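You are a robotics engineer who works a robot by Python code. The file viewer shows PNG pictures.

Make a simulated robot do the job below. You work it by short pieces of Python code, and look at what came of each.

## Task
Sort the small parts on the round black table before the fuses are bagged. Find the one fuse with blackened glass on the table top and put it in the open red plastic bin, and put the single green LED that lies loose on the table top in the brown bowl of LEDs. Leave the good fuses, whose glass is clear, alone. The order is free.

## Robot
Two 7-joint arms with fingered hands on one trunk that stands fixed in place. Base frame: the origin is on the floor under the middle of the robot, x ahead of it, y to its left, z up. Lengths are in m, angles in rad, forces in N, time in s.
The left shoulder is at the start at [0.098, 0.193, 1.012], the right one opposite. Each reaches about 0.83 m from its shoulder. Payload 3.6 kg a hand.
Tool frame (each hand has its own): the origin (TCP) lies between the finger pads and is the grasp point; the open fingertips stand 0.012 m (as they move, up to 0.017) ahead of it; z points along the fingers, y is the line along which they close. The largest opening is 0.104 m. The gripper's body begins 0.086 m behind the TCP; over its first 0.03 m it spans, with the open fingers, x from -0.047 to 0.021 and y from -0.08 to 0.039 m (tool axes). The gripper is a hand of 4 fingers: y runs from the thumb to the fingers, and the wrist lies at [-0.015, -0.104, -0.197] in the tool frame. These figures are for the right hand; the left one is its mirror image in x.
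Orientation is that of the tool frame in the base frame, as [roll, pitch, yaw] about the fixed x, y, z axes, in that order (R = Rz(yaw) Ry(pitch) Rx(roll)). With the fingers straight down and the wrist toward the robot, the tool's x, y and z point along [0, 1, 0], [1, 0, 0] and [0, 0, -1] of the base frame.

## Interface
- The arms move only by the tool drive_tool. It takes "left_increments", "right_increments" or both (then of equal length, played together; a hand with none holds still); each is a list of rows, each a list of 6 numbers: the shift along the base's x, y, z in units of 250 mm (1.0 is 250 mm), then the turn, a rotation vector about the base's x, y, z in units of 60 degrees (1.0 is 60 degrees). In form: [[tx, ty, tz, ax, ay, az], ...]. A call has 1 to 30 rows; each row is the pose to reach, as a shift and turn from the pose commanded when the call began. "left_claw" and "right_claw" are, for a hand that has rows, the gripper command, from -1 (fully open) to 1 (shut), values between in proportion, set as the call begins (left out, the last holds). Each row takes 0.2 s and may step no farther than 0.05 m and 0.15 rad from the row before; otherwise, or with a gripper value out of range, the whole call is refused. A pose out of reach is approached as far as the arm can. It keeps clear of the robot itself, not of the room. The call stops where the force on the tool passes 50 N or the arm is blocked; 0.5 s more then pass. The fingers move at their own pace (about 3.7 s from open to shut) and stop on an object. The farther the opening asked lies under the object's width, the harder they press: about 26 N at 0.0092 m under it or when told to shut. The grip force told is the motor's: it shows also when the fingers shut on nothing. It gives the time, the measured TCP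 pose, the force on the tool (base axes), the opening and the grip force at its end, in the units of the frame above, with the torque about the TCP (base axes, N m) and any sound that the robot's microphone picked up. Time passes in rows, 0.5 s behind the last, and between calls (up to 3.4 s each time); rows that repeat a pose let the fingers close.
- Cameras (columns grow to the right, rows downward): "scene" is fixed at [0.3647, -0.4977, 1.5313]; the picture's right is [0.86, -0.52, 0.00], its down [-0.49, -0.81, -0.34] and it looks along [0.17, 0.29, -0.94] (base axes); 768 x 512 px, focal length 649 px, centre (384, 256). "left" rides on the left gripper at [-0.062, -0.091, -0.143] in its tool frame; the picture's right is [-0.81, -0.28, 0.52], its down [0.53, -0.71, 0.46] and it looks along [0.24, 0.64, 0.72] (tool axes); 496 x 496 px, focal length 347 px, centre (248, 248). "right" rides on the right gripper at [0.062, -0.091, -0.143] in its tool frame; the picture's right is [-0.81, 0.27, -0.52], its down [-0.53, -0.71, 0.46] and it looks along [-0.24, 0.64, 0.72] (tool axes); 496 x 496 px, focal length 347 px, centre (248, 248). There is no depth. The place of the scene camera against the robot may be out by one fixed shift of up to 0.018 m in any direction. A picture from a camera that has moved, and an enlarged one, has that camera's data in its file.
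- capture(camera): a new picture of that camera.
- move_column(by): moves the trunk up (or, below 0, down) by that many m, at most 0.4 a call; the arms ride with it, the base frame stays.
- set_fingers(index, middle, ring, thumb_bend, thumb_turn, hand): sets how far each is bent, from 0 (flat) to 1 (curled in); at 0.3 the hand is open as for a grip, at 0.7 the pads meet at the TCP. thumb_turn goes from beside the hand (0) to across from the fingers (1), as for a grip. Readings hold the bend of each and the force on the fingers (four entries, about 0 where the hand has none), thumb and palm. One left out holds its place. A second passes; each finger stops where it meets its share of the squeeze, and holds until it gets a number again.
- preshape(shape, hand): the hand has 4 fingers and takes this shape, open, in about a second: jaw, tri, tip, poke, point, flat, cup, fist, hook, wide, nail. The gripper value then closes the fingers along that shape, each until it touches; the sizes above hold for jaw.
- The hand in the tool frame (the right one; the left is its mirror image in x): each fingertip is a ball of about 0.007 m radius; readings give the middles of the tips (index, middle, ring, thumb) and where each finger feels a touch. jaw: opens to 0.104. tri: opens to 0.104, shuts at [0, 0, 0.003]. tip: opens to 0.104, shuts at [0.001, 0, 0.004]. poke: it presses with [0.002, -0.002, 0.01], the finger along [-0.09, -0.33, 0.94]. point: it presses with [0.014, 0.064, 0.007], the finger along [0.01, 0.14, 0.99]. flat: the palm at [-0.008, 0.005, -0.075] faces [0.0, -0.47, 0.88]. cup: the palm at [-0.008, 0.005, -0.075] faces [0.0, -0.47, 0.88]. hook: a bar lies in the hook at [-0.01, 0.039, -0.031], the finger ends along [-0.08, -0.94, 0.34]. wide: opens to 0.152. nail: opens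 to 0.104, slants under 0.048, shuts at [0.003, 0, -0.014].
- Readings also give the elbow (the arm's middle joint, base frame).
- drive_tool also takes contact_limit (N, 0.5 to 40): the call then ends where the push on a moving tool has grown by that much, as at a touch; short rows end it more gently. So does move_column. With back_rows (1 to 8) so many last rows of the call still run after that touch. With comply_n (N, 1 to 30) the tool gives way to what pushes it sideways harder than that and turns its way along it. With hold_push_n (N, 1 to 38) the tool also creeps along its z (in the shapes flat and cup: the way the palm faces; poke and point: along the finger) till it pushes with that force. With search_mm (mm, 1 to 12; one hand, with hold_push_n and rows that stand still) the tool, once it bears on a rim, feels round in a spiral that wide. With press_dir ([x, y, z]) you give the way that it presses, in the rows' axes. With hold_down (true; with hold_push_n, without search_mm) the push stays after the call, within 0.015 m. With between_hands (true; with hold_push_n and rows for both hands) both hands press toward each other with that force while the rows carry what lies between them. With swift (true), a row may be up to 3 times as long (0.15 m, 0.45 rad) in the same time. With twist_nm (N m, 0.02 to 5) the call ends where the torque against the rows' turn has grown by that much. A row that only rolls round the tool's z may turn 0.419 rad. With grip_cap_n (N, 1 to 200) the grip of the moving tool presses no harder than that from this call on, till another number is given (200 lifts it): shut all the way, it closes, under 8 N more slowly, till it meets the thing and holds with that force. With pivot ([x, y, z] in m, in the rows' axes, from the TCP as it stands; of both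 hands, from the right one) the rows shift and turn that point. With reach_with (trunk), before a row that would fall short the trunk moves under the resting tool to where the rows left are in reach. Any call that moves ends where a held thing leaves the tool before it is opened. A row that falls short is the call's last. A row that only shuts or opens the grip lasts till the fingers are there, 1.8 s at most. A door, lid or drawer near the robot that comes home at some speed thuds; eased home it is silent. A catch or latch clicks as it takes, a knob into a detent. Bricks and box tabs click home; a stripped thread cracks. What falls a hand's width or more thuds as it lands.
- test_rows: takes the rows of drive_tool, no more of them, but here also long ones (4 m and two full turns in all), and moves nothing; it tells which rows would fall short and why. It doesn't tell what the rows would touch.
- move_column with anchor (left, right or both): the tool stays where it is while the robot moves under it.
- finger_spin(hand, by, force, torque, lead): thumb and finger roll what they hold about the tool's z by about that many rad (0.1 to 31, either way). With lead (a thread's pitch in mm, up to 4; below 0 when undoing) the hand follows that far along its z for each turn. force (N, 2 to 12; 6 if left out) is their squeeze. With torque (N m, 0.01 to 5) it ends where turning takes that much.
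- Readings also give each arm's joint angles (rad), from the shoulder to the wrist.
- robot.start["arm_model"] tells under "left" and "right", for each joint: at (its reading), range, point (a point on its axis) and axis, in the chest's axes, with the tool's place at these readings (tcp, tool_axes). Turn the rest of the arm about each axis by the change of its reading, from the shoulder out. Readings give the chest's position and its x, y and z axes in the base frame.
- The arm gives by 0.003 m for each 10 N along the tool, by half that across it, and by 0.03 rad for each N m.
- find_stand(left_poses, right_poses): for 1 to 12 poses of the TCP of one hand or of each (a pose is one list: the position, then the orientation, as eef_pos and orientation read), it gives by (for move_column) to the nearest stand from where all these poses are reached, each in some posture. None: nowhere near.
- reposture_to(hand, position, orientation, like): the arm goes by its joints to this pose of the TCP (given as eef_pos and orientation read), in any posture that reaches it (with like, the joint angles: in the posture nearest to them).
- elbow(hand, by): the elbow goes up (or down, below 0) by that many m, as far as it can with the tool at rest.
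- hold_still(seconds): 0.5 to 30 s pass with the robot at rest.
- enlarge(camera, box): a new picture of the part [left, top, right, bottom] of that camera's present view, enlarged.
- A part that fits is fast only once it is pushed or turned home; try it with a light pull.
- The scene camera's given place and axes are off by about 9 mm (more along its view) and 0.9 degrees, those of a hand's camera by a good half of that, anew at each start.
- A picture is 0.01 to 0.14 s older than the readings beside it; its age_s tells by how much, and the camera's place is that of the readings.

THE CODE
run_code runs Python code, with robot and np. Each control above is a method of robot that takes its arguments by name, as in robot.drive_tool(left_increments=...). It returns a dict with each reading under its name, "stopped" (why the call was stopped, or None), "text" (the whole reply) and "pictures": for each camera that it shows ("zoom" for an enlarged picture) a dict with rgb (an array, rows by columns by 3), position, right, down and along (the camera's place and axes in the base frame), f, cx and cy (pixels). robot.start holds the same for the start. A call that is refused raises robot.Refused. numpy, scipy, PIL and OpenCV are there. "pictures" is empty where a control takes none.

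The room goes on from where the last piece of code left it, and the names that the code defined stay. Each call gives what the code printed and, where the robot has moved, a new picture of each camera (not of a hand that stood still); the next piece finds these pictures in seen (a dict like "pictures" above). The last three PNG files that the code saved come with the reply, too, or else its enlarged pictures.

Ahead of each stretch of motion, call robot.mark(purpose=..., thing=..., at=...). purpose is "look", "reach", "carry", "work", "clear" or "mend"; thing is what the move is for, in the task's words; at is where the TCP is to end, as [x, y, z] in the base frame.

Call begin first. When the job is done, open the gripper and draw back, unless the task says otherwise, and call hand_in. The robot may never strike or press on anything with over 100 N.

Request:
begin()

```text
The code runs in /workdir/runs/start0.
time_s: 0.0
left_eef_pos: [0.5811, -0.0466, 0.8678]
left_orientation: [-3.141, -0.001, 1.57]
left_force: [-0.5, -0.7, -0.9]
left_torque: [0.02, -0.01, 0.03]
left_grip_width: 0.1038
left_finger_force: 0.1
left_shape: jaw
left_bend: [0.3, 0.3, 0.3, 0.3, 0.97]
left_finger forces: [0.0, 0.0, 0.0, 0.0, 0.0, 0.0]
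left_fingertips: [[-0.0057, 0.0589, 0.0035], [0.011, 0.0582, 0.0043], [0.0279, 0.06, 0.0003], [0.0, -0.0587, 0.0021]]
left_joint angles: [1.649, -0.084, -0.674, 1.686, 0.171, -2.011, 0.737]
left_elbow: [0.3708, 0.1458, 0.8623]
right_eef_pos: [0.3553, -0.4583, 0.8639]
right_orientation: [-3.141, -0.001, 1.571]
right_force: [0.4, -0.3, -0.1]
right_torque: [0.0, 0.03, 0.0]
right_grip_width: 0.1038
right_finger_force: 0.1
right_shape: jaw
right_bend: [0.3, 0.3, 0.3, 0.3, 0.97]
right_finger forces: [0.0, 0.1, 0.0, 0.1, 0.0, 0.0]
right_fingertips: [[0.0059, 0.0581, 0.0034], [-0.0102, 0.0602, 0.0032], [-0.028, 0.0581, -0.0007], [0.0008, -0.059, 0.002]]
right_joint angles: [0.881, 2.559, -0.96, 2.203, 0.175, 0.241, 1.902]
right_elbow: [0.0581, -0.3818, 1.2551]
trunk travel left (down, up): [-0.239, 0.297]
chest position: [0.0815, 0.0002, 1.0249]
chest axes: [[0.7953, -0.0003, -0.6062], [0.0004, 1.0, 0.0], [0.6062, -0.0002, 0.7953]]
at 0 s; pictures: scene, right, left
```

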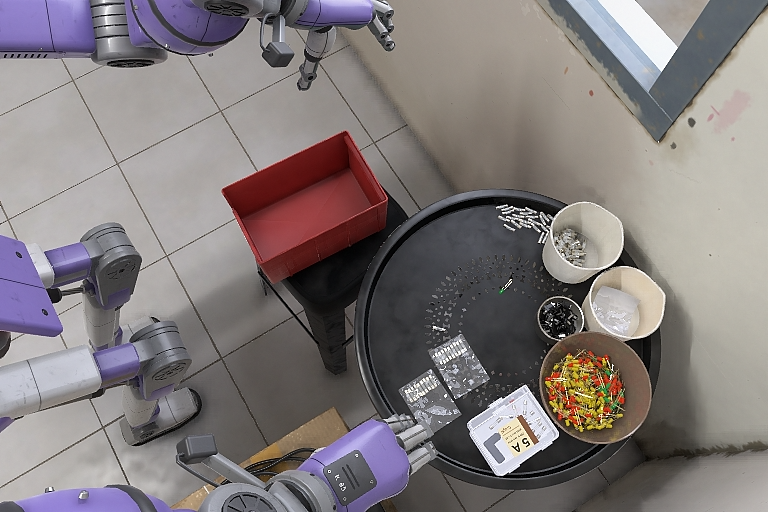

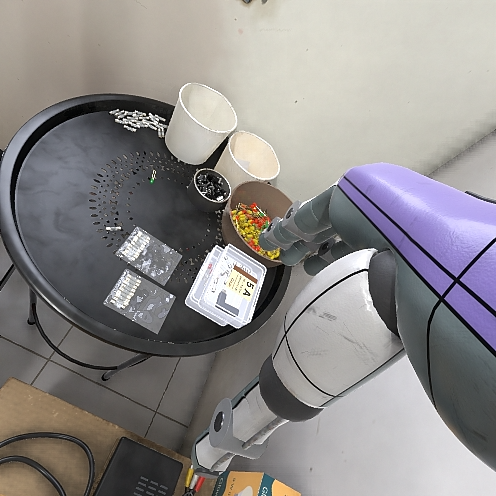

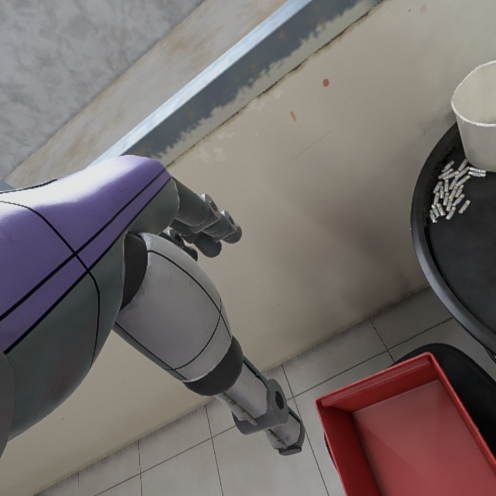

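```python
print(robot.start.keys())
for k,p in robot.start['pictures'].items():
    print(k,{a:(b if a!='rgb' else b.shape) for a,b in p.items()})
print(robot.start['arm_model'])
z1=robot.enlarge(camera='scene',box=[400,290,490,360])
z2=robot.enlarge(camera='scene',box=[470,255,550,315])
z3=robot.enlarge(camera='scene',box=[480,190,570,260])
print(z1['text'])
print({a:(b if a!='rgb' else b.shape) for a,b in z1['pictures']['zoom'].items()})
```

```text
dict_keys(['stopped', 'text', 'time_s', 'left_eef_pos', 'left_orientation', 'left_force', 'left_torque', 'left_grip_width', 'left_finger_force', 'left_shape', 'left_bend', 'left_finger forces', 'left_fingertips', 'left_joint angles', 'left_elbow', 'right_eef_pos', 'right_orientation', 'right_force', 'right_torque', 'right_grip_width', 'right_finger_force', 'right_shape', 'right_bend', 'right_finger forces', 'right_fingertips', 'right_joint angles', 'right_elbow', 'trunk travel left (down, up)', 'chest position', 'chest axes', 'pictures', 'arm_model'])
scene {'position': array([ 0.3647, -0.4977,  1.5313]), 'right': array([ 0.8554, -0.5179,  0.    ]), 'down': array([-0.4876, -0.8054, -0.337 ]), 'along': array([ 0.1745,  0.2882, -0.9415]), 'f': 649.2, 'cx': 384.0, 'cy': 256.0, 'age_s': 0.045, 'rgb': (512, 768, 3)}
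right {'position': array([ 0.2646, -0.3979,  1.0072]), 'right': array([ 0.2742, -0.8111,  0.5167]), 'down': array([-0.7136, -0.5317, -0.4562]), 'along': array([ 0.6448, -0.2437, -0.7245]), 'f': 347.2, 'cx': 248.0, 'cy': 248.0, 'age_s': 0.048, 'rgb': (496, 496, 3)}
left {'position': array([ 0.4905, -0.1083,  1.0102]), 'right': array([-0.2758, -0.8095, -0.5183]), 'down': array([-0.7125,  0.5342, -0.455 ]), 'along': array([ 0.6452,  0.2437, -0.7241]), 'f': 347.2, 'cx': 248.0, 'cy': 248.0, 'age_s': 0.049, 'rgb': (496, 496, 3)}
{'left': {'at': [1.64951, -0.08447, -0.67405, 1.68686, 0.17087, -2.00992, 0.73635], 'range': [[-1.15192, 2.96706], [-0.40143, 2.56563], [-2.56563, 2.56563], [0.03491, 2.51327], [-2.86234, 2.86234], [-2.00713, 2.00713], [-3.00197, 3.00197]], 'point': [[0.02, 0.1246, 0.0], [0.02, 0.1926, 0.0], [0.113, 0.1847, 0.0073], [0.3266, 0.1482, 0.047], [0.334, 0.0876, 0.122], [0.2893, -0.0315, 0.271], [0.3422, -0.0315, 0.2561]], 'axis': [[0.0, -1.0, 0.0], [-0.0787, 0.0, 0.9969], [-0.9934, 0.0843, -0.0784], [-0.0166, -0.7785, -0.6274], [0.2281, 0.608, -0.7605], [-0.1819, -0.7407, -0.6467], [-0.9627, 0.0002, 0.2704]], 'slides': [False, False, False, False, False, False, False], 'tcp': [0.4919, -0.0465, 0.1774], 'tool_axes': [[0.0003, 1.0, 0.0002], [0.7954, -0.0004, 0.6061], [0.6061, 0.0, -0.7954]]}, 'right': {'at': [0.88139, 2.559, -0.95923, 2.2033, 0.17488, 0.2412, 1.90189], 'range': [[-1.15192, 2.96706], [-0.40143, 2.56563], [-2.56563, 2.56563], [0.03491, 2.51327], [-2.86234, 2.86234], [-2.00713, 2.00713], [-3.00197, 3.00197]], 'point': [[0.02, -0.1246, 0.0], [0.02, -0.1926, 0.0], [-0.0403, -0.2441, 0.0497], [-0.1603, -0.3842, 0.1703], [-0.075, -0.4298, 0.1682], [0.1122, -0.4741, 0.1314], [0.1651, -0.4741, 0.1165]], 'axis': [[0.0, -1.0, 0.0], [-0.636, 0.0, -0.7717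], [-0.6444, -0.5502, 0.5311], [0.277, 0.4795, 0.8327], [0.9558, -0.2261, -0.1877], [0.2556, 0.3247, 0.9106], [0.9628, -0.0002, -0.2702]], 'slides': [False, False, False, False, False, False, False], 'tcp': [0.3148, -0.4591, 0.0379], 'tool_axes': [[0.0003, 1.0, 0.0004], [0.7952, -0.0004, 0.6063], [0.6063, 0.0001, -0.7952]]}}
7.31 times; it has an f, cx and cy of its own
{'position': array([ 0.3647, -0.4977,  1.5313]), 'right': array([ 0.8554, -0.5179,  0.    ]), 'down': array([-0.4876, -0.8054, -0.337 ]), 'along': array([ 0.1745,  0.2882, -0.9415]), 'f': 4748.7, 'cx': -62.2, 'cy': -248.7, 'age_s': 0.045, 'rgb': (512, 768, 3)}
at 0 s; pictures: 002_zoom.png, 003_zoom.png, 004_zoom.png
```

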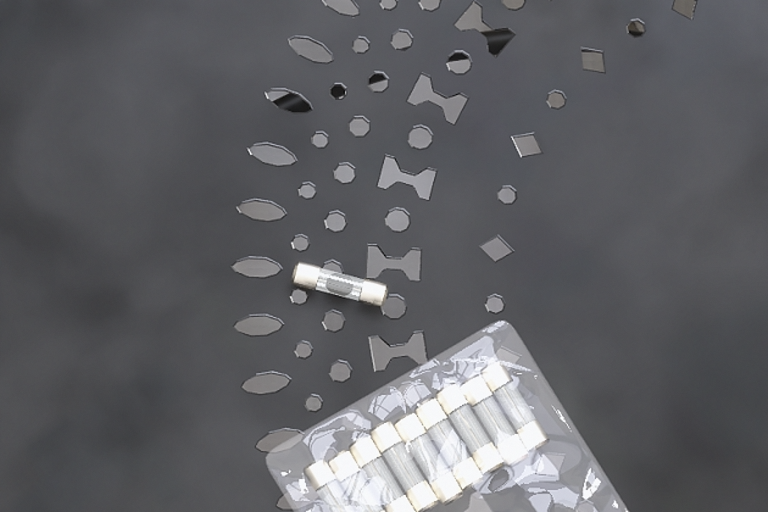

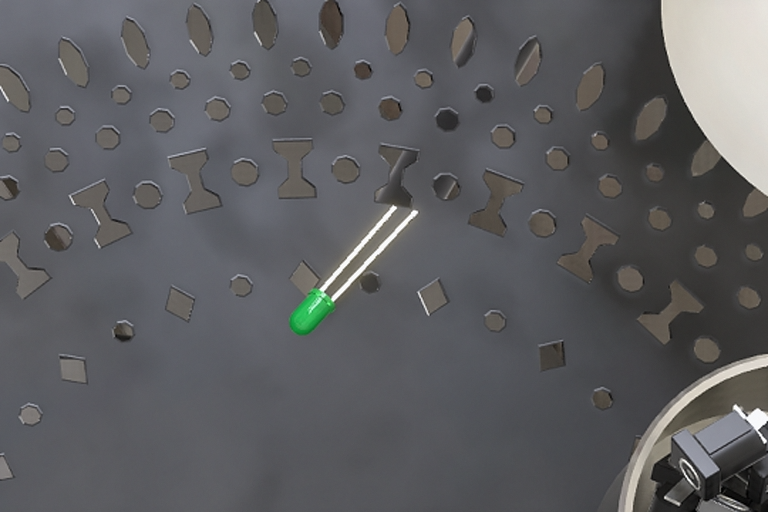

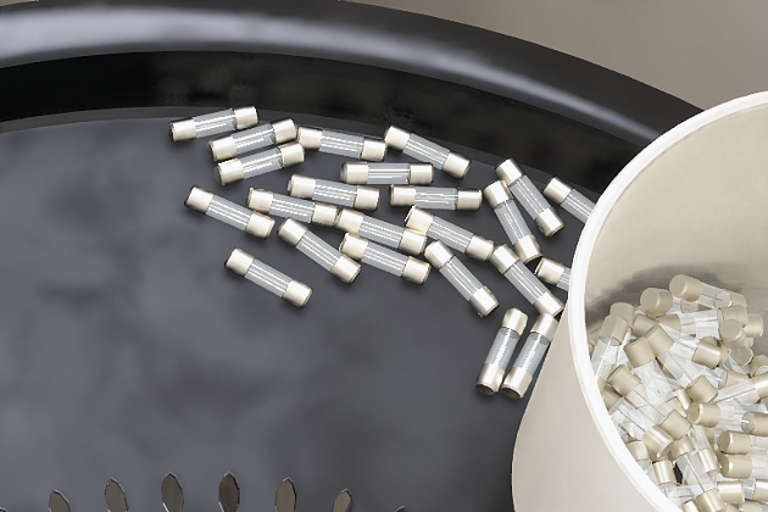

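```python
z4=robot.enlarge(camera='right',box=[92,208,132,248])
z5=robot.enlarge(camera='right',box=[132,155,172,195])
z6=robot.enlarge(camera='right',box=[100,85,180,165])
```

```text
at 0 s; pictures: 005_zoom.png, 006_zoom.png, 007_zoom.png
```

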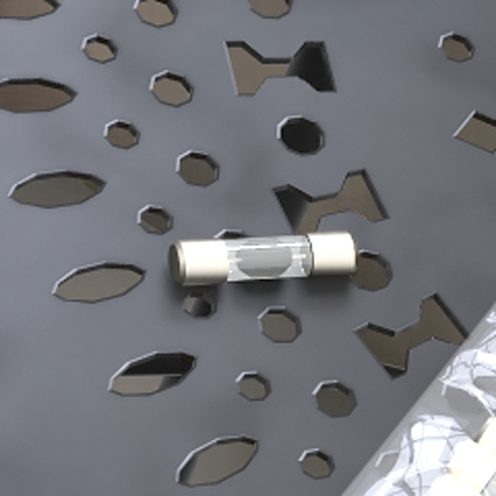

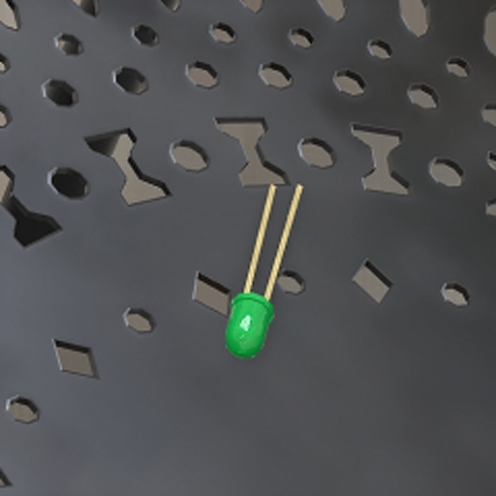

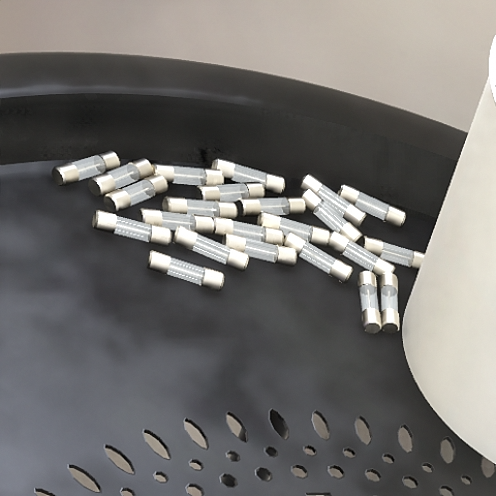

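```python
z7=robot.enlarge(camera='scene',box=[424,318,454,338])
z8=robot.enlarge(camera='left',box=[416,150,496,230])
z9=robot.enlarge(camera='scene',box=[340,180,680,500])
```

```text
at 0 s; pictures: 008_zoom.png, 009_zoom.png, 010_zoom.png
```

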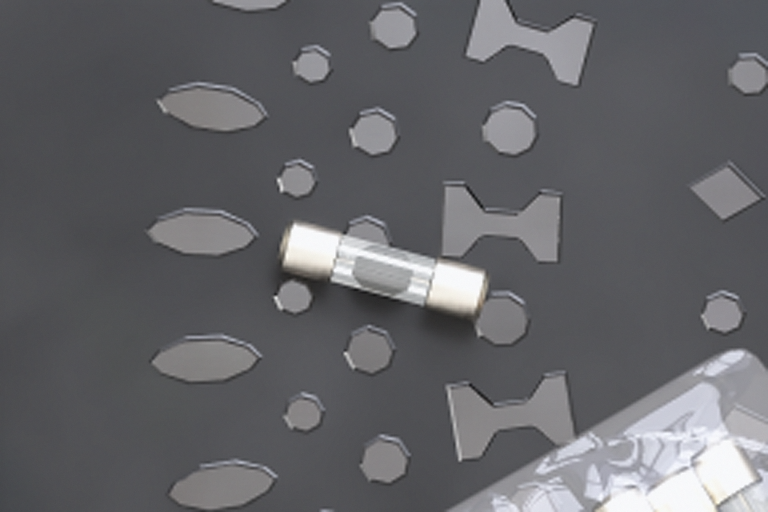

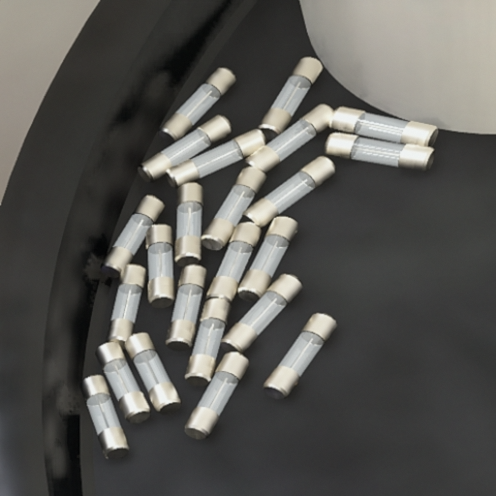

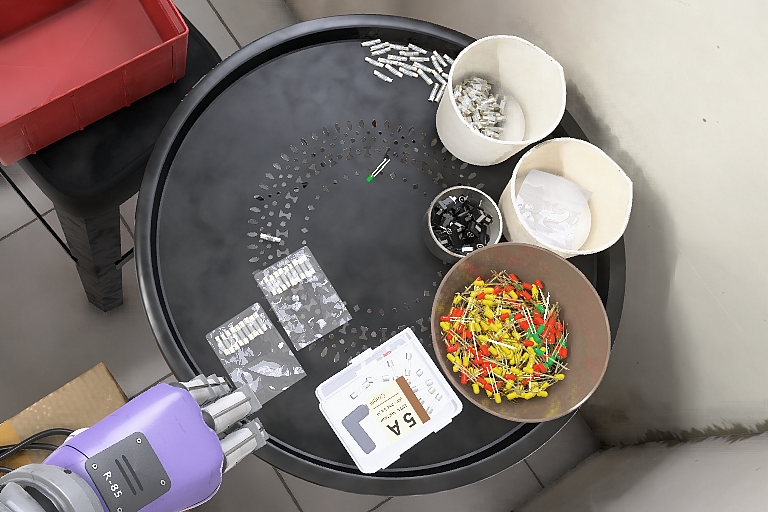

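```python
def Z(r): return r['pictures']['zoom']
def ray(p,u,v):
    d=np.array(p['along'])+np.array(p['right'])*(u-p['cx'])/p['f']+np.array(p['down'])*(v-p['cy'])/p['f']
    return np.array(p['position']),d/np.linalg.norm(d)
def tri(*obs):
    A=np.zeros((3,3));b=np.zeros(3);rs=[]
    for p,u,v in obs:
        o,d=ray(p,u,v);M=np.eye(3)-np.outer(d,d);A+=M;b+=M@o;rs.append((o,M))
    x=np.linalg.solve(A,b)
    return x,[np.round(M@(x-o),4) for o,M in rs]
def onz(p,u,v,z):
    o,d=ray(p,u,v);return o+d*(z-o[2])/d[2]
def proj(p,x):
    d=np.array(x)-np.array(p['position']);a=d@p['along']
    return np.array([p['cx']+p['f']*(d@p['right'])/a,p['cy']+p['f']*(d@p['down'])/a])
np.set_printoptions(precision=4,suppress=True)
print('fuse',tri((Z(z7),384,269),(Z(z4),264,258)))
print('capA',tri((Z(z7),310,250),(Z(z4),201,262)))
print('capB',tri((Z(z7),457,288),(Z(z4),331,253)))
print('led',tri((Z(z2),311,312),(Z(z5),249,325)))
print('leg1',tri((Z(z2),394,208),(Z(z5),274,186)))
print('leg2',tri((Z(z2),416,212),(Z(z5),299,186)))
print('diam',tri((Z(z2),433,296),(Z(z5),372,281)))
print('diam',tri((Z(z2),180,303),(Z(z5),75,358)))
print('heapf',tri((Z(z3),268,278),(Z(z6),186,271),(Z(z8),300,355)))
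print('heapf RL',tri((Z(z6),186,271),(Z(z8),300,355)))
print('heapf SL',tri((Z(z3),268,278),(Z(z8),300,355)))
print('heapf SR',tri((Z(z3),268,278),(Z(z6),186,271)))
za=robot.enlarge(camera='scene',box=[200,110,420,300])
zb=robot.enlarge(camera='left',box=[296,296,496,496])
zc=robot.enlarge(camera='right',box=[140,70,340,270])
```

```text
fuse (array([ 0.5565, -0.3456,  0.5532]), [array([-0.0002, -0.0016, -0.0003]), array([0.0002, 0.0016, 0.0003])])
capA (array([ 0.5514, -0.3404,  0.5535]), [array([-0.0001, -0.0016, -0.0003]), array([0.0001, 0.0016, 0.0003])])
capB (array([ 0.5612, -0.3511,  0.5544]), [array([-0.0002, -0.0018, -0.0003]), array([0.0002, 0.0018, 0.0003])])
led (array([ 0.6705, -0.348 ,  0.56  ]), [array([-0.0002, -0.0024, -0.0004]), array([0.0002, 0.0024, 0.0004])])
leg1 (array([ 0.6952, -0.3394,  0.5591]), [array([-0.0002, -0.0025, -0.0005]), array([0.0002, 0.0025, 0.0005])])
leg2 (array([ 0.6984, -0.342 ,  0.5585]), [array([-0.0002, -0.0024, -0.0004]), array([0.0002, 0.0024, 0.0004])])
diam (array([ 0.692 , -0.3569,  0.5577]), [array([-0.0003, -0.0026, -0.0005]), array([0.0003, 0.0026, 0.0005])])
diam (array([ 0.6523, -0.3332,  0.556 ]), [array([-0.0001, -0.0021, -0.0004]), array([0.0001, 0.0021, 0.0004])])
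heapf (array([ 0.7497, -0.2621,  0.5495]), [array([ 0.0029, -0.0009,  0.0009]), array([-0.0032,  0.0043, -0.0022]), array([ 0.0003, -0.0034,  0.0013])])
heapf RL (array([ 0.7553, -0.2628,  0.5447]), [array([-0.0027,  0.0022, -0.0022]), array([ 0.0027, -0.0022,  0.0022])])
heapf SL (array([ 0.7495, -0.2599,  0.5452]), [array([0.0012, 0.0004, 0.0006]), array([-0.0012, -0.0004, -0.0006])])
heapf SR (array([ 0.7412, -0.2671,  0.5629]), [array([ 0.0002, -0.0023, -0.0005]), array([-0.0002,  0.0023,  0.0005])])
at 0 s; pictures: 011_zoom.png, 012_zoom.png, 013_zoom.png
```

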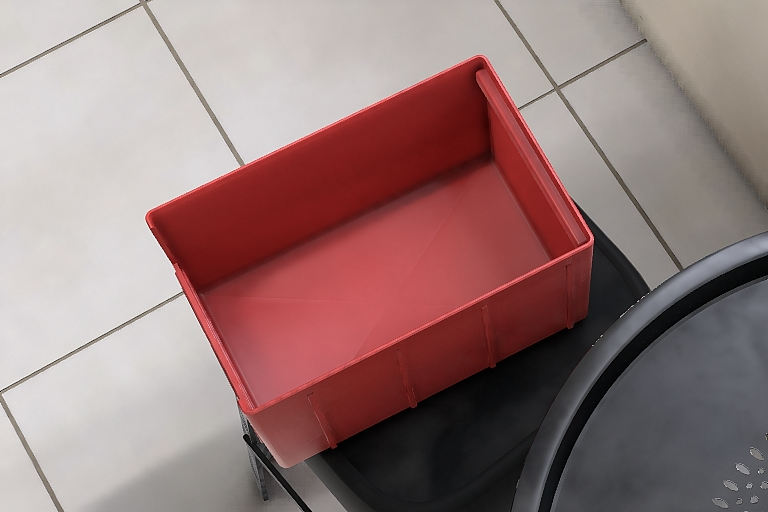

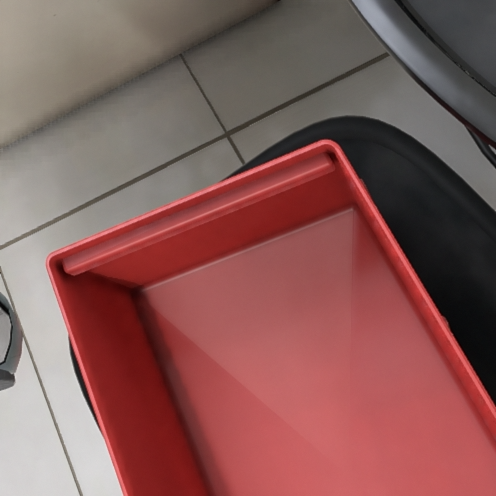

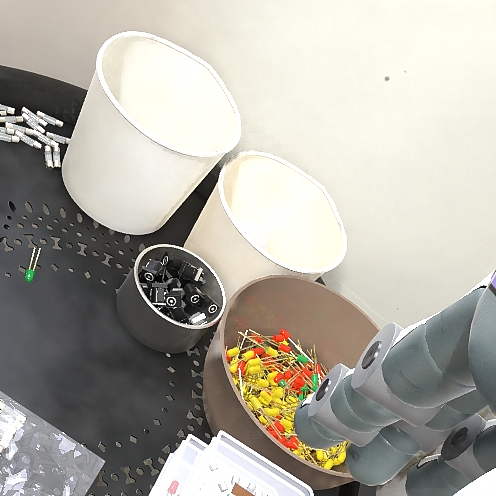

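```python
print('bin far left top',tri((Z(za),482,57),(Z(zb),50,259)))
print('bin far right top',tri((Z(za),592,241),(Z(zb),333,143)))
print('bin far left floor',tri((Z(za),492,158),(Z(zb),141,291)))
zt=tri((Z(za),482,57),(Z(zb),50,259))[0][2]
for n,uv in dict(nl=(147,215),nr=(247,415),fl=(482,57),fr=(592,241)).items(): print(n,onz(Z(za),*uv,zt))
from scipy.optimize import least_squares
def fitcircle(obs,x0):
    def f(x):
        return [np.hypot(*(onz(p,u,v,x[2])[:2]-x[:2]))-x[3] for p,u,v in obs]
    r=least_squares(f,x0);return r.x,np.round(r.fun,4)
S=Z(z9);C=Z(zc)
print('bowl',fitcircle([(S,431,320),(S,515,243),(S,610,340),(S,530,422),(S,455,267),(S,584,272),(S,460,390),(S,590,395),(C,221,335),(C,280,276),(C,340,295),(C,240,289),(C,240,400),(C,290,452)],[.7,-.52,.62,.075]))
print('tin',fitcircle([(S,429,221),(S,465,186),(S,502,222),(S,466,258),(C,135,268),(C,165,245),(C,225,300),(C,195,328)],[.7,-.43,.6,.03]))
print('cup1',fitcircle([(S,448,85),(S,500,36),(S,510,143),(S,470,130),(C,97,60),(C,130,32),(C,205,157),(C,130,122)],[.78,-.37,.66,.05]))
print('cup2',fitcircle([(S,512,195),(S,565,139),(S,575,256),(S,530,235),(C,219,180),(C,250,152),(C,310,274),(C,250,243)],[.78,-.47,.66,.05]))
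Sc=robot.start['pictures']['scene'];Rc=robot.start['pictures']['right'];Lc=robot.start['pictures']['left']
print('rim',fitcircle([(S,140,240),(S,375,20),(S,390,490),(S,220,72),(S,205,410),(Rc,110,97),(Rc,4,190),(Rc,170,353),(Rc,60,305),(Lc,414,200),(Lc,460,320)],[.65,-.4,.58,.22]))
for n,uv in dict(bag1=(254,272),bag2=(305,246),box1=(409,326),box2=(462,405),box3=(316,388)).items(): print(n,onz(S,*uv,.552))
```

```text
bin far left top (array([0.6146, 0.0371, 0.5417]), [array([0.0028, 0.0003, 0.0008]), array([-0.0028, -0.0003, -0.0008])])
bin far right top (array([ 0.6034, -0.1159,  0.5528]), [array([0.0013, 0.    , 0.0003]), array([-0.0013, -0.    , -0.0003])])
bin far left floor (array([0.6091, 0.0286, 0.418 ]), [array([ 0.0015, -0.0001,  0.0003]), array([-0.0015,  0.0001, -0.0003])])
nl [0.3765 0.0472 0.5417]
nr [ 0.3689 -0.1023  0.5417]
fl [0.6116 0.0363 0.5417]
fr [ 0.6047 -0.1117  0.5417]
bowl (array([ 0.6822, -0.5374,  0.6288,  0.0756]), array([ 0.0025,  0.0027, -0.0005, -0.0012,  0.0018,  0.0041, -0.0003,
       -0.002 , -0.0035, -0.0032,  0.0015, -0.0042, -0.0001,  0.0026]))
tin (array([ 0.7119, -0.4346,  0.5918,  0.0345]), array([ 0.001 ,  0.0037, -0.0019, -0.0037, -0.0021, -0.0021,  0.0025,
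        0.0026]))
cup1 (array([ 0.7965, -0.3581,  0.6539,  0.0536]), array([ 0.0025,  0.0015, -0.0039,  0.0008, -0.0032, -0.0003,  0.0032,
       -0.0007]))
cup2 (array([ 0.7927, -0.4685,  0.6345,  0.0543]), array([ 0.0021,  0.0031, -0.003 ,  0.0003, -0.0032, -0.0015,  0.0029,
       -0.0008]))
rim (array([ 0.65  , -0.4001,  0.5558,  0.2333]), array([ 0.0009, -0.0039, -0.0046, -0.0021,  0.0024,  0.0036, -0.0049,
        0.0048, -0.0016,  0.0012,  0.0041]))
bag1 [ 0.5258 -0.3633  0.552 ]
bag2 [ 0.5812 -0.3674  0.552 ]
box1 [ 0.6224 -0.4814  0.552 ]
box2 [ 0.6222 -0.5649  0.552 ]
box3 [ 0.5166 -0.4834  0.552 ]
at 0 s; pictures: none, as the robot has not moved
```

```python
from scipy.spatial.transform import Rotation as Rot, Slerp
def Rdown(deg,tilt=0):
    # tool y heading 'deg' from base x; tilt>0 leans the fingers forward (along the heading)
    return Rot.from_euler('z',deg,degrees=True)*Rot.from_euler('y',-tilt,degrees=True)*Rot.from_euler('xyz',[np.pi,0,np.pi/2])
last=robot.start
def cur():
    return np.array(last['right_eef_pos']),Rot.from_euler('xyz',last['right_orientation'])
def rows_of(poses,p0=None,R0=None):
    if p0 is None: p0,R0=cur()
    return [list(map(float,np.r_[(np.array(p)-p0)/.25,(R*R0.inv()).as_rotvec()/(np.pi/3)])) for p,R in poses]
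def P(p,R): return list(map(float,np.r_[p,R.as_euler('xyz')]))
seq=[([.5565,-.3456,.62],Rdown(42.5)),([.5565,-.3456,.54],Rdown(42.5)),([.5565,-.3456,.62],Rdown(42.5)),([.5,-.025,.6],Rdown(0)),([.5,-.025,.43],Rdown(0)),([.5,-.025,.6],Rdown(0))]
print(robot.test_rows(right_increments=rows_of(seq))['text'])
for yaw in (-74.5,105.5):
    s2=seq+[([.675,-.348,.63],Rdown(yaw)),([.675,-.348,.54],Rdown(yaw)),([.675,-.348,.66],Rdown(yaw)),([.675,-.53,.66],Rdown(yaw*.6)),([.675,-.53,.61],Rdown(yaw*.6))]
    print(yaw,robot.test_rows(right_increments=rows_of(s2))['text'])
    print(robot.find_stand(right_poses=[P(*s) for s in s2])['text'])
```

```text
right hand would fall short: row 4, 5, 6 (row 4: joint 1, 2 at its end (1 is at the shoulder); short by 0.039 m and 0.087 rad; another posture of the arm reaches the last pose; with reach_with the robot looks for a place from which the rows are in reach)
right fingertips at the last pose, as now bent (base frame): [[0.559, -0.02, 0.596], [0.56, -0.037, 0.595], [0.56, -0.054, 0.599], [0.442, -0.026, 0.597]]
-74.5 right hand would fall short: row 4, 5, 6, 7, 8, 9 (row 4: joint 1, 2 at its end (1 is at the shoulder); short by 0.039 m and 0.087 rad; another posture of the arm reaches the last pose; with reach_with the robot looks for a place from which the rows are in reach)
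right fingertips at the last pose, as now bent (base frame): [[0.721, -0.567, 0.606], [0.71, -0.58, 0.605], [0.698, -0.592, 0.609], [0.634, -0.489, 0.607]]
by: -0.1
105.5 right hand would fall short: row 4, 5, 6, 7, 8, 9, 10, 11 (row 4: joint 1, 2 at its end (1 is at the shoulder); short by 0.039 m and 0.087 rad; no clear posture reaches the last pose from here; with reach_with the robot looks for a place from which the rows are in reach)
right fingertips at the last pose, as now bent (base frame): [[0.696, -0.476, 0.606], [0.712, -0.483, 0.605], [0.727, -0.491, 0.609], [0.649, -0.583, 0.607]]
by: None
at 0 s; pictures: scene
```

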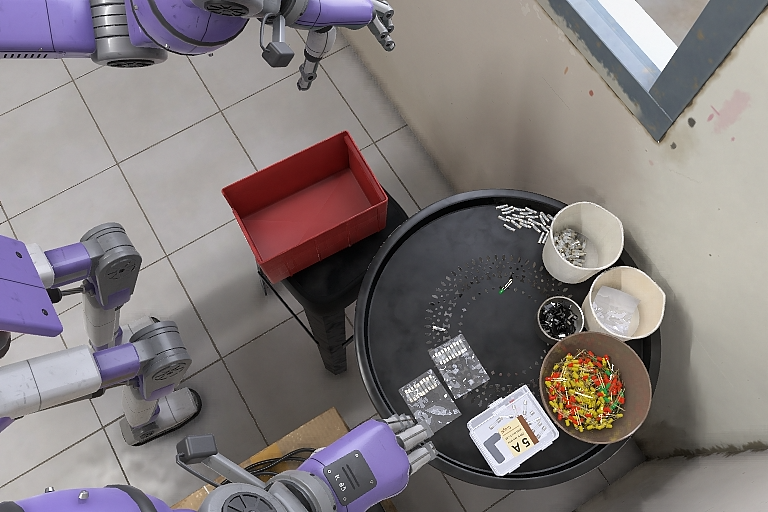

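```python
AM=robot.start['arm_model']
def fk(q,side='right',st=None):
    st=st or last
    m=AM[side];R=np.eye(3);t=np.zeros(3);pts=[]
    for i in range(7):
        a=np.array(m['axis'][i]);a/=np.linalg.norm(a);p=np.array(m['point'][i])
        pts.append(R@p+t)
        Ri=Rot.from_rotvec(a*(q[i]-m['at'][i])).as_matrix()
        t=R@(p-Ri@p)+t;R=R@Ri
    Cc=np.array(st['chest axes']).T;c=np.array(st['chest position'])
    return Cc@(R@np.array(m['tcp'])+t)+c,Cc@R@np.array(m['tool_axes']).T,np.array([Cc@p+c for p in pts])
q0=np.array(last['right_joint angles'])
print(fk(q0))
print(fk(last['left_joint angles'],'left'))
rng=np.array(AM['right']['range'])
def ik(p,R,qi,st=None,w=1e-3):
    def f(q):
        a,b,_=fk(q,st=st);return np.r_[a-p,.3*(Rot.from_matrix(b)*R.inv()).as_rotvec(),w*(q-qi)]
    r=least_squares(f,np.clip(qi,rng[:,0]+1e-3,rng[:,1]-1e-3),bounds=(rng[:,0],rng[:,1]));return r.x,np.linalg.norm(r.fun[:6])
rs=np.random.RandomState(0)
for nm,(p,R) in dict(fuse=([.5565,-.3456,.62],Rdown(42.5)),bin=([.5,-.025,.6],Rdown(0)),binlow=([.5,-.025,.43],Rdown(0)),led=([.675,-.348,.54],Rdown(-74.5))).items():
    sols=[]
    for k in range(25):
        q,e=ik(np.array(p),R,rs.uniform(rng[:,0],rng[:,1]))
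        if e<1e-3: sols.append(q)
    print(nm)
    for q in sorted(sols,key=lambda q:q[2]): print(np.round(q,2),np.round(fk(q)[2][3],2))
```

```text
(array([ 0.3544, -0.4593,  0.864 ]), array([[ 0.0019,  1.    , -0.0004],
       [ 1.    , -0.0018, -0.    ],
       [ 0.0001, -0.0004, -1.    ]]), array([[ 0.0974, -0.1244,  1.0128],
       [ 0.0973, -0.1924,  1.0128],
       [ 0.0795, -0.2439,  1.0889],
       [ 0.0572, -0.384 ,  1.2575],
       [ 0.1237, -0.4297,  1.2041],
       [ 0.2501, -0.4741,  1.0613],
       [ 0.2831, -0.4742,  1.0173]]))
(array([ 0.5802, -0.046 ,  0.8672]), array([[-0.0009,  1.    , -0.0022],
       [ 1.    ,  0.0009,  0.0007],
       [ 0.0007, -0.0022, -1.    ]]), array([[ 0.0975,  0.1248,  1.0128],
       [ 0.0975,  0.1928,  1.0128],
       [ 0.1758,  0.1849,  0.9622],
       [ 0.3697,  0.1484,  0.8641],
       [ 0.4212,  0.0878,  0.9192],
       [ 0.4762, -0.0313,  1.0647],
       [ 0.5091, -0.0312,  1.0207]]))
fuse
[ 1.86  1.16 -1.72  1.4  -1.09  0.55  2.28] [ 0.24 -0.47  0.96]
[ 1.72  1.16 -1.52  1.4  -1.2   0.61  2.32] [ 0.23 -0.47  0.94]
[ 1.34  1.1  -0.95  1.4  -1.46  0.79  2.39] [ 0.21 -0.46  0.9 ]
[ 1.13  0.99 -0.58  1.4   1.5  -0.95 -0.75] [ 0.2  -0.45  0.86]
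[ 1.11  0.97 -0.52  1.4  -1.67  0.98  2.39] [ 0.2  -0.44  0.85]
[ 1.    0.81 -0.22  1.4   1.27 -1.17 -0.79] [ 0.2  -0.41  0.82]
[ 0.99  0.73 -0.12  1.4  -1.94  1.24  2.32] [ 0.2 -0.4  0.8]
[-0.6   2.46  0.05  1.4   0.94  0.49  0.88] [ 0.34 -0.39  1.06]
[-0.61  2.41  0.11  1.4  -2.31 -0.45 -2.19] [ 0.33 -0.4   1.06]
[ 0.99  0.52  0.15  1.4   0.97 -1.44 -0.93] [ 0.21 -0.35  0.77]
[ 1.02  0.42  0.27  1.4   0.85 -1.53 -1.  ] [ 0.22 -0.33  0.76]
[ 1.17  0.12  0.66  1.4   0.42 -1.74 -1.29] [ 0.27 -0.25  0.76]
[-1.15  2.    1.24  1.4   2.16 -0.51 -0.92] [ 0.25 -0.47  0.97]
[ 1.56 -0.15  1.29  1.4   2.86  1.78  1.33] [ 0.35 -0.17  0.83]
[ 1.56 -0.15  1.29  1.4   2.86  1.78  1.33] [ 0.35 -0.17  0.83]
[ 1.7  -0.17  1.49  1.4  -0.47 -1.72 -1.95] [ 0.37 -0.17  0.86]
[ 1.86 -0.17  1.72  1.4   2.46  1.63  1.05] [ 0.39 -0.17  0.9 ]
[2.39 0.18 2.57 1.4  1.74 1.04 0.7 ] [ 0.4  -0.26  1.04]
bin
[ 2.17  0.3  -2.27  1.89 -2.61  1.14 -1.04] [ 0.4  -0.26  0.98]
[ 1.6   0.51 -1.58  1.89  0.31 -1.39  1.52] [ 0.33 -0.32  0.85]
[ 1.54  0.5  -1.51  1.89 -2.86  1.41 -1.67] [ 0.32 -0.32  0.83]
[ 1.54  0.5  -1.51  1.89 -2.86  1.41 -1.67] [ 0.32 -0.32  0.83]
[ 0.99  0.28 -0.83  1.89 -0.05 -1.48  0.87] [ 0.22 -0.26  0.73]
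[ 0.76 -0.01 -0.5   1.89 -0.26 -1.42  0.48] [ 0.16 -0.18  0.71]
[ 0.74 -0.04 -0.47  1.89  2.86  1.41 -2.7 ] [ 0.15 -0.17  0.71]
[ 0.74 -0.04 -0.47  1.89  2.86  1.41 -2.7 ] [ 0.15 -0.17  0.71]
[ 0.74 -0.04 -0.47  1.89  2.86  1.41 -2.7 ] [ 0.15 -0.17  0.71]
[ 0.62 -0.38 -0.21  1.89 -0.45 -1.27  0.07] [ 0.12 -0.07  0.72]
[ 0.62 -0.4  -0.19  1.89 -0.46 -1.26  0.05] [ 0.12 -0.07  0.73]
[ 0.62 -0.4  -0.19  1.89 -0.46 -1.26  0.05] [ 0.12 -0.07  0.73]
binlow
[ 1.74  0.16 -2.32  1.32 -2.86  0.92 -0.99] [ 0.36 -0.22  0.85]
[ 1.74  0.16 -2.32  1.32 -2.86  0.92 -0.99] [ 0.36 -0.22  0.85]
[ 1.74  0.16 -2.32  1.32 -2.86  0.92 -0.99] [ 0.36 -0.22  0.85]
[ 1.74  0.16 -2.31  1.32  0.28 -0.92  2.15] [ 0.36 -0.22  0.85]
[ 1.2   0.32 -1.39  1.32 -0.05 -0.99  1.42] [ 0.26 -0.26  0.75]
[ 1.16  0.31 -1.32  1.32 -0.07 -0.99  1.37] [ 0.25 -0.26  0.75]
[ 0.84  0.12 -0.75  1.32  2.86  0.92 -2.23] [ 0.18 -0.21  0.71]
[ 0.81  0.09 -0.69  1.32 -0.3  -0.9   0.85] [ 0.17 -0.2   0.71]
[ 0.75 -0.   -0.52  1.32 -0.36 -0.86  0.69] [ 0.15 -0.18  0.7 ]
[ 0.74 -0.01 -0.52  1.32 -0.36 -0.86  0.69] [ 0.15 -0.17  0.7 ]
[ 0.65 -0.4   0.03  1.32 -0.48 -0.67  0.11] [ 0.12 -0.07  0.73]
[ 0.65 -0.4   0.03  1.32 -0.48 -0.67  0.11] [ 0.12 -0.07  0.73]
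[ 0.65 -0.4   0.03  1.32 -0.48 -0.67  0.11] [ 0.12 -0.07  0.73]
[ 0.65 -0.4   0.03  1.32 -0.48 -0.67  0.11] [ 0.12 -0.07  0.73]
led
at 0 s; pictures: none, as the robot has not moved
```

```python
hover=np.array([.558,-.345,.65])
qh,e=ik(hover,Rdown(42.5),np.array([1.6,1.15,-1.35,1.4,-1.28,.66,2.35]));print(qh,e)
for s in np.linspace(0,1,11):
    a,b,pts=fk(q0+(qh-q0)*s);print(round(s,1),a,b[:,2],pts[3])
```

```text
[ 1.657   1.1889 -1.3412  1.4554 -1.3116  0.7093  2.4171] 1.2328508796611112e-06
0.0 [ 0.3544 -0.4593  0.864 ] [-0.0004 -0.     -1.    ] [ 0.0572 -0.384   1.2575]
0.1 [ 0.3634 -0.4653  0.8478] [ 0.0363  0.0537 -0.9979] [ 0.0462 -0.4165  1.2259]
0.2 [ 0.3737 -0.4679  0.8271] [ 0.0594  0.1003 -0.9931] [ 0.0414 -0.4446  1.1902]
0.3 [ 0.3861 -0.4665  0.8029] [ 0.0697  0.1384 -0.9879] [ 0.0433 -0.4679  1.1521]
0.4 [ 0.4014 -0.4606  0.7764] [ 0.0687  0.166  -0.9837] [ 0.0521 -0.4858  1.1132]
0.5 [ 0.4198 -0.4501  0.7489] [ 0.0585  0.181  -0.9817] [ 0.0677 -0.4982  1.0749]
0.6 [ 0.4416 -0.4353  0.7222] [ 0.0423  0.1812 -0.9825] [ 0.0896 -0.5046  1.0389]
0.7 [ 0.4665 -0.4167  0.6975] [ 0.0236  0.1643 -0.9861] [ 0.1171 -0.5051  1.0065]
0.8 [ 0.4944 -0.3948  0.6764] [ 0.007   0.1289 -0.9916] [ 0.149  -0.4997  0.979 ]
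0.9 [ 0.525  -0.3707  0.6601] [-0.0025  0.0739 -0.9972] [ 0.1842 -0.4884  0.9573]
1.0 [ 0.558 -0.345  0.65 ] [ 0. -0. -1.] [ 0.2212 -0.4714  0.942 ]
at 0 s; pictures: none, as the robot has not moved
```

```python
robot.mark(purpose='reach',thing='fuse with blackened glass',at=[.558,-.345,.55])
last=robot.preshape(shape='nail',hand='right')
print(last['text'])
last=robot.reposture_to(hand='right',position=list(map(float,hover)),orientation=list(map(float,Rdown(42.5).as_euler('xyz'))),like=list(map(float,qh)))
print(last['text'])
```

```text
time_s: 0.9
left_eef_pos: [0.5811, -0.0464, 0.8678]
left_orientation: [-3.141, -0.001, 1.57]
left_force: [0.4, 0.6, -1.0]
left_torque: [-0.04, 0.0, 0.01]
left_grip_width: 0.1038
left_finger_force: 0.2
left_shape: jaw
left_bend: [0.3, 0.3, 0.3, 0.3, 0.97]
left_finger forces: [0.0, 0.0, 0.0, 0.0, 0.0, 0.0]
left_fingertips: [[-0.0057, 0.0589, 0.0035], [0.011, 0.0582, 0.0043], [0.0279, 0.06, 0.0003], [0.0, -0.0587, 0.0021]]
left_joint angles: [1.649, -0.084, -0.674, 1.688, 0.171, -2.011, 0.737]
left_elbow: [0.3708, 0.1458, 0.8623]
right_eef_pos: [0.3552, -0.4583, 0.8639]
right_orientation: [-3.141, -0.001, 1.569]
right_force: [-0.1, -0.1, -0.2]
right_torque: [0.0, -0.02, -0.03]
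right_grip_width: 0.1032
right_finger_force: 0.0
right_shape: nail
right_bend: [0.31, 0.9, 0.92, 0.3, 0.97]
right_finger forces: [0.0, 0.0, 0.1, 0.1, 0.1, 0.0]
right_fingertips: [[0.0012, 0.0577, 0.0021], [-0.0084, -0.0021, -0.0436], [-0.025, -0.0069, -0.0503], [0.0008, -0.059, 0.002]]
right_joint angles: [0.881, 2.559, -0.96, 2.204, 0.175, 0.241, 1.902]
right_elbow: [0.0581, -0.3818, 1.2551]
trunk travel left (down, up): [-0.239, 0.297]
chest position: [0.0815, 0.0002, 1.0249]
chest axes: [[0.7954, 0.0, -0.6061], [0.0, 1.0, 0.0], [0.6061, 0.0, 0.7954]]
time_s: 3.9
left_eef_pos: [0.5811, -0.0463, 0.8678]
left_orientation: [-3.141, -0.001, 1.57]
left_force: [0.1, -0.1, 0.4]
left_torque: [0.0, 0.0, 0.0]
left_grip_width: 0.1038
left_finger_force: 0.1
left_shape: jaw
left_bend: [0.3, 0.3, 0.3, 0.3, 0.97]
left_finger forces: [0.1, 0.1, 0.1, 0.1, 0.1, 0.1]
left_fingertips: [[-0.0057, 0.0589, 0.0035], [0.011, 0.0582, 0.0043], [0.0279, 0.06, 0.0003], [0.0, -0.0587, 0.0021]]
left_joint angles: [1.649, -0.084, -0.674, 1.688, 0.171, -2.011, 0.737]
left_elbow: [0.3708, 0.1458, 0.8623]
right_eef_pos: [0.5578, -0.3448, 0.6507]
right_orientation: [-3.139, -0.003, 2.316]
right_force: [-0.2, 0.4, -0.2]
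right_torque: [-0.03, 0.03, 0.02]
right_grip_width: 0.1039
right_finger_force: 0.0
right_shape: nail
right_bend: [0.3, 0.93, 0.95, 0.3, 0.97]
right_finger forces: [0.0, 0.1, 0.1, 0.0, 0.0, 0.1]
right_fingertips: [[0.0008, 0.0584, 0.0023], [-0.009, -0.0029, -0.047], [-0.0247, -0.0074, -0.0551], [0.0006, -0.0597, 0.0021]]
right_joint angles: [1.614, 1.189, -1.279, 1.461, -1.337, 0.731, 2.426]
right_elbow: [0.2193, -0.4725, 0.9366]
trunk travel left (down, up): [-0.239, 0.297]
chest position: [0.0815, 0.0002, 1.0248]
chest axes: [[0.7953, 0.0001, -0.6062], [-0.0001, 1.0, 0.0], [0.6062, 0.0, 0.7953]]
at 4 s; pictures: scene, right
```

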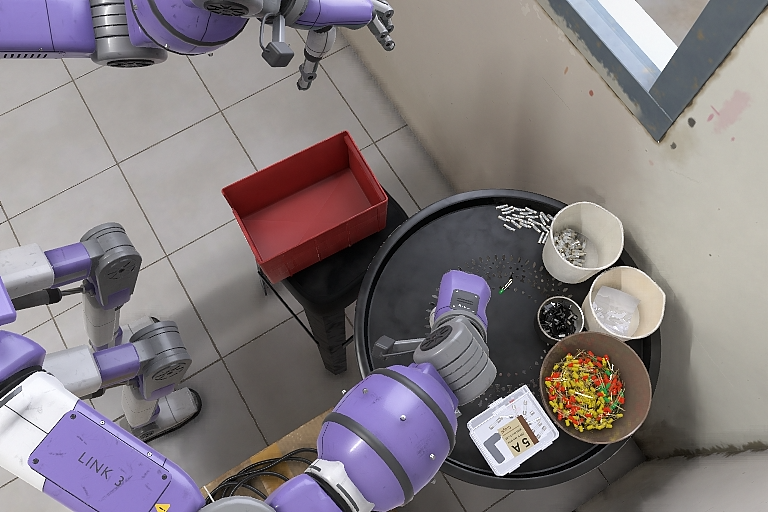

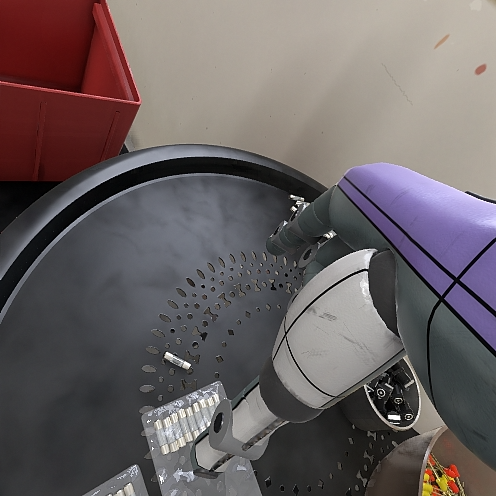

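```python
st1=last
h1=robot.enlarge(camera='right',box=[137,320,217,400])
h1b=robot.enlarge(camera='right',box=[135,235,315,415])
H1=seen['right']
```

```text
at 4 s; pictures: 023_zoom.png, 024_zoom.png
```

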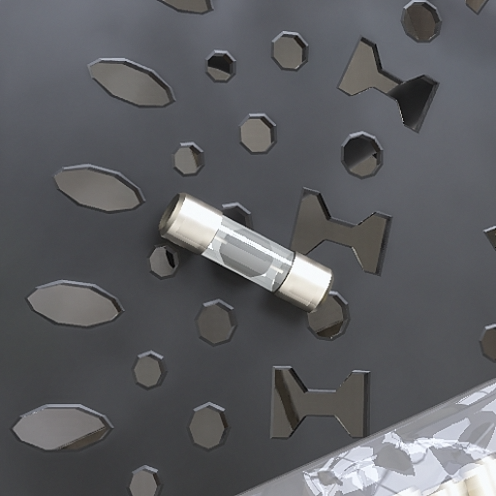

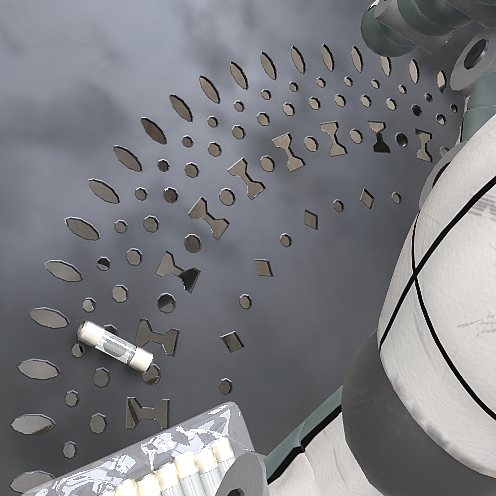

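```python
OBS=[] # (name, camkind, pic, u, v)
def add(kind,pic,**pts):
    for n,(u,v) in pts.items(): OBS.append((n,kind,pic,u,v))
add('s',Z(z1),b=(333,321),c=(303,349),d=(341,371),e=(300,242),f=(335,221),g=(398,219),h=(307,190),i=(344,172),j=(496,248),k=(507,194),l=(526,145),m=(555,99),n=(593,60),o=(636,28))
add('s',Z(z2),p=(180,303),q=(241,285),r=(433,296),s=(495,320),X_led=(311,312),X_leg1=(394,208),X_leg2=(416,212))
add('s',Z(z7),X_fuse=(384,269),X_A=(310,250),X_B=(457,288))
add('r',Z(z4),b=(279,324),c=(253,385),d=(334,398),e=(155,219),f=(198,168),g=(301,134),h=(121,133),i=(172,88),k=(456,47),X_fuse=(264,258),X_A=(199,262),X_B=(329,253))
add('r',Z(z5),o=(22,409),p=(75,358),q=(139,319),r=(372,281),s=(455,293),X_led=(249,325),X_leg1=(274,186),X_leg2=(299,186))
add('r',Z(h1),b=(216,322),c=(149,370),d=(208,425),e=(188,159),f=(257,133),g=(362,154),h=(220,66),i=(289,50),X_fuse=(247,252),X_A=(191,222),X_B=(303,283))
add('r',Z(h1b),j=(232,341),k=(246,301),l=(264,268),m=(286,240),n=(311,219),o=(338,205),p=(367,198),q=(396,198))
add('s',Z(z3),X_heap=(268,278));add('r',Z(z6),X_heap=(186,271));add('l',Z(z8),X_heap=(300,355))
add('s',Z(za),X_binfr=(592,241),X_binfl=(482,57),X_binfloor=(492,158));add('l',Z(zb),X_binfr=(333,143),X_binfl=(50,259),X_binfloor=(141,291));add('r',H1,X_binfr=(139,103))
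def corr(pic,c):
    M=np.array([pic['right'],pic['down'],pic['along']]).T
    M2=M@Rot.from_rotvec(c[3:]).as_matrix()
    q=dict(pic);q['position']=np.array(pic['position'])+M@c[:3];q['right'],q['down'],q['along']=M2.T;return q
def bundle(extra=None):
    names=sorted({o[0] for o in OBS});ix={n:19+3*i for i,n in enumerate(names)}
    x0=np.zeros(19+3*len(names));x0[18]=.55
    for n in names:
        o=[o for o in OBS if o[0]==n][0];x0[ix[n]:ix[n]+3]=onz(o[2],o[3],o[4],.55)
    ci=dict(s=0,r=6,l=12)
    sig=np.r_[.008,.008,.01,[.009]*3,[.003]*3,[.005]*3,[.003]*3,[.005]*3]
    def f(x):
        r=list(x[:18]/sig)
        for n,k,pic,u,v in OBS:
            e=(proj(corr(pic,x[ci[k]:ci[k]+6]),x[ix[n]:ix[n]+3])-[u,v])/pic['f']
            r+=list(e/(.0004 if k=='s' else .0012)/(4 if 'bin' in n else 1))
        for n in names:
            if not n.startswith('X_'): r.append((x[ix[n]+2]-x[18])/.0002)
        if extra: r+=list(extra(x,ix))
        return np.array(r)
    res=least_squares(f,x0);x=res.x;cov=np.linalg.inv(res.jac.T@res.jac);sd=np.sqrt(np.diag(cov))
    print('cost',res.cost,len(res.fun),'zt',x[18],sd[18])
    for k in ci: print(k,x[ci[k]:ci[k]+6],sd[ci[k]:ci[k]+6])
    for n in names:
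        if n.startswith('X_'): print(n,x[ix[n]:ix[n]+3],sd[ix[n]:ix[n]+3])
    return {k:x[ci[k]:ci[k]+6] for k in ci},{n:x[ix[n]:ix[n]+3] for n in names},x[18]
CAL,PT,ZT=bundle()
d=PT['X_B']-PT['X_A'];print(np.degrees(np.arctan2(d[1],d[0])),np.linalg.norm(d))
```

```text
cost 7.537556763626167 182 zt 0.5507144751192194 0.0036071616163081697
s [-0.0024  0.0009 -0.0129  0.0011  0.0028  0.0101] [0.0057 0.0059 0.006  0.0057 0.0056 0.004 ]
r [-0.0011 -0.002   0.0044 -0.0009 -0.0034 -0.0044] [0.002  0.0022 0.0022 0.0031 0.0033 0.0036]
l [ 0.0024 -0.0022 -0.0029  0.0028  0.0048 -0.0032] [0.0025 0.0023 0.0026 0.0042 0.0042 0.0043]
X_A [ 0.551  -0.3403  0.5528] [0.002  0.0015 0.004 ]
X_B [ 0.5609 -0.3513  0.5532] [0.0021 0.0016 0.0039]
X_binfl [0.6075 0.0206 0.5753] [0.0047 0.0076 0.0165]
X_binfloor [0.6028 0.0129 0.4548] [0.0044 0.007  0.0176]
X_binfr [ 0.5997 -0.1221  0.5702] [0.0023 0.0025 0.0043]
X_fuse [ 0.5561 -0.3457  0.5526] [0.0021 0.0015 0.0039]
X_heap [ 0.7475 -0.2652  0.5531] [0.0032 0.0019 0.0041]
X_led [ 0.6733 -0.3478  0.5541] [0.0028 0.0018 0.0042]
X_leg1 [ 0.6989 -0.3391  0.5522] [0.003  0.0018 0.0042]
X_leg2 [ 0.7022 -0.3417  0.5515] [0.003  0.0019 0.0042]
-47.87314584560292 0.014730045290585322
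at 4 s; pictures: none, as the robot has not moved
```

```python
def show(r):
    for k in ['stopped','time_s','right_eef_pos','right_orientation','right_force','right_torque','right_grip_width','right_finger_force','right_bend','right_finger forces','right_fingertips','right_joint angles','right_elbow','chest position','left_eef_pos']: print(k,r.get(k))
    for k in r:
        if k not in robot.start: print('**',k,r[k])
    for l in r['text'].split('\n'):
        if l.split(':')[0] not in r: print('>>',l)
def ease(n): 
    s=np.arange(1,n+1)/n; return 0.5*s+0.5*(3*s**2-2*s**3)
def line(p,R,n):
    p0,R0=cur();sl=Slerp([0,1],Rot.concatenate([R0,R]))
    return [(p0+(np.array(p)-p0)*s,sl(min(s,1))) for s in ease(n)]
CMD=[hover.copy(),Rdown(42.5)]
def go(poses,**kw):
    global last,CMD
    last=robot.drive_tool(right_increments=rows_of(poses,*CMD),**kw)
    CMD=[np.array(poses[-1][0]),poses[-1][1]] if not last['stopped'] and 'hold_push_n' not in kw else list(cur())
    return last
Rf=Rdown(42.2)
tgt=PT['X_fuse']-Rf.apply([.003,0,0]);tgt[2]=.574
go(line(tgt,Rf,14),right_claw=0.70)
show(last)
```

```text
stopped None
time_s 7.0
right_eef_pos [0.5594, -0.3482, 0.5754]
right_orientation [-3.141, -0.002, 2.305]
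right_force [0.3, 0.5, -0.8]
right_torque [-0.02, 0.01, 0.03]
right_grip_width 0.0161
right_finger_force 0.1
right_bend [0.73, 0.93, 0.95, 0.5, 1.0]
right_finger forces [0.0, 0.1, 0.0, 0.1, 0.0, 0.1]
right_fingertips [[0.0036, 0.0145, -0.0137], [-0.009, -0.0036, -0.0467], [-0.0247, -0.0074, -0.0551], [0.0026, -0.0163, -0.0151]]
right_joint angles [1.478, 1.07, -1.265, 1.274, -1.257, 0.63, 2.244]
right_elbow [0.2301, -0.4507, 0.9019]
chest position [0.0816, 0.0002, 1.0248]
left_eef_pos [0.5812, -0.0464, 0.8677]
** right joints allow a turn about the tool's z of [0.175, -0.873]
at 7 s; pictures: scene, right
```

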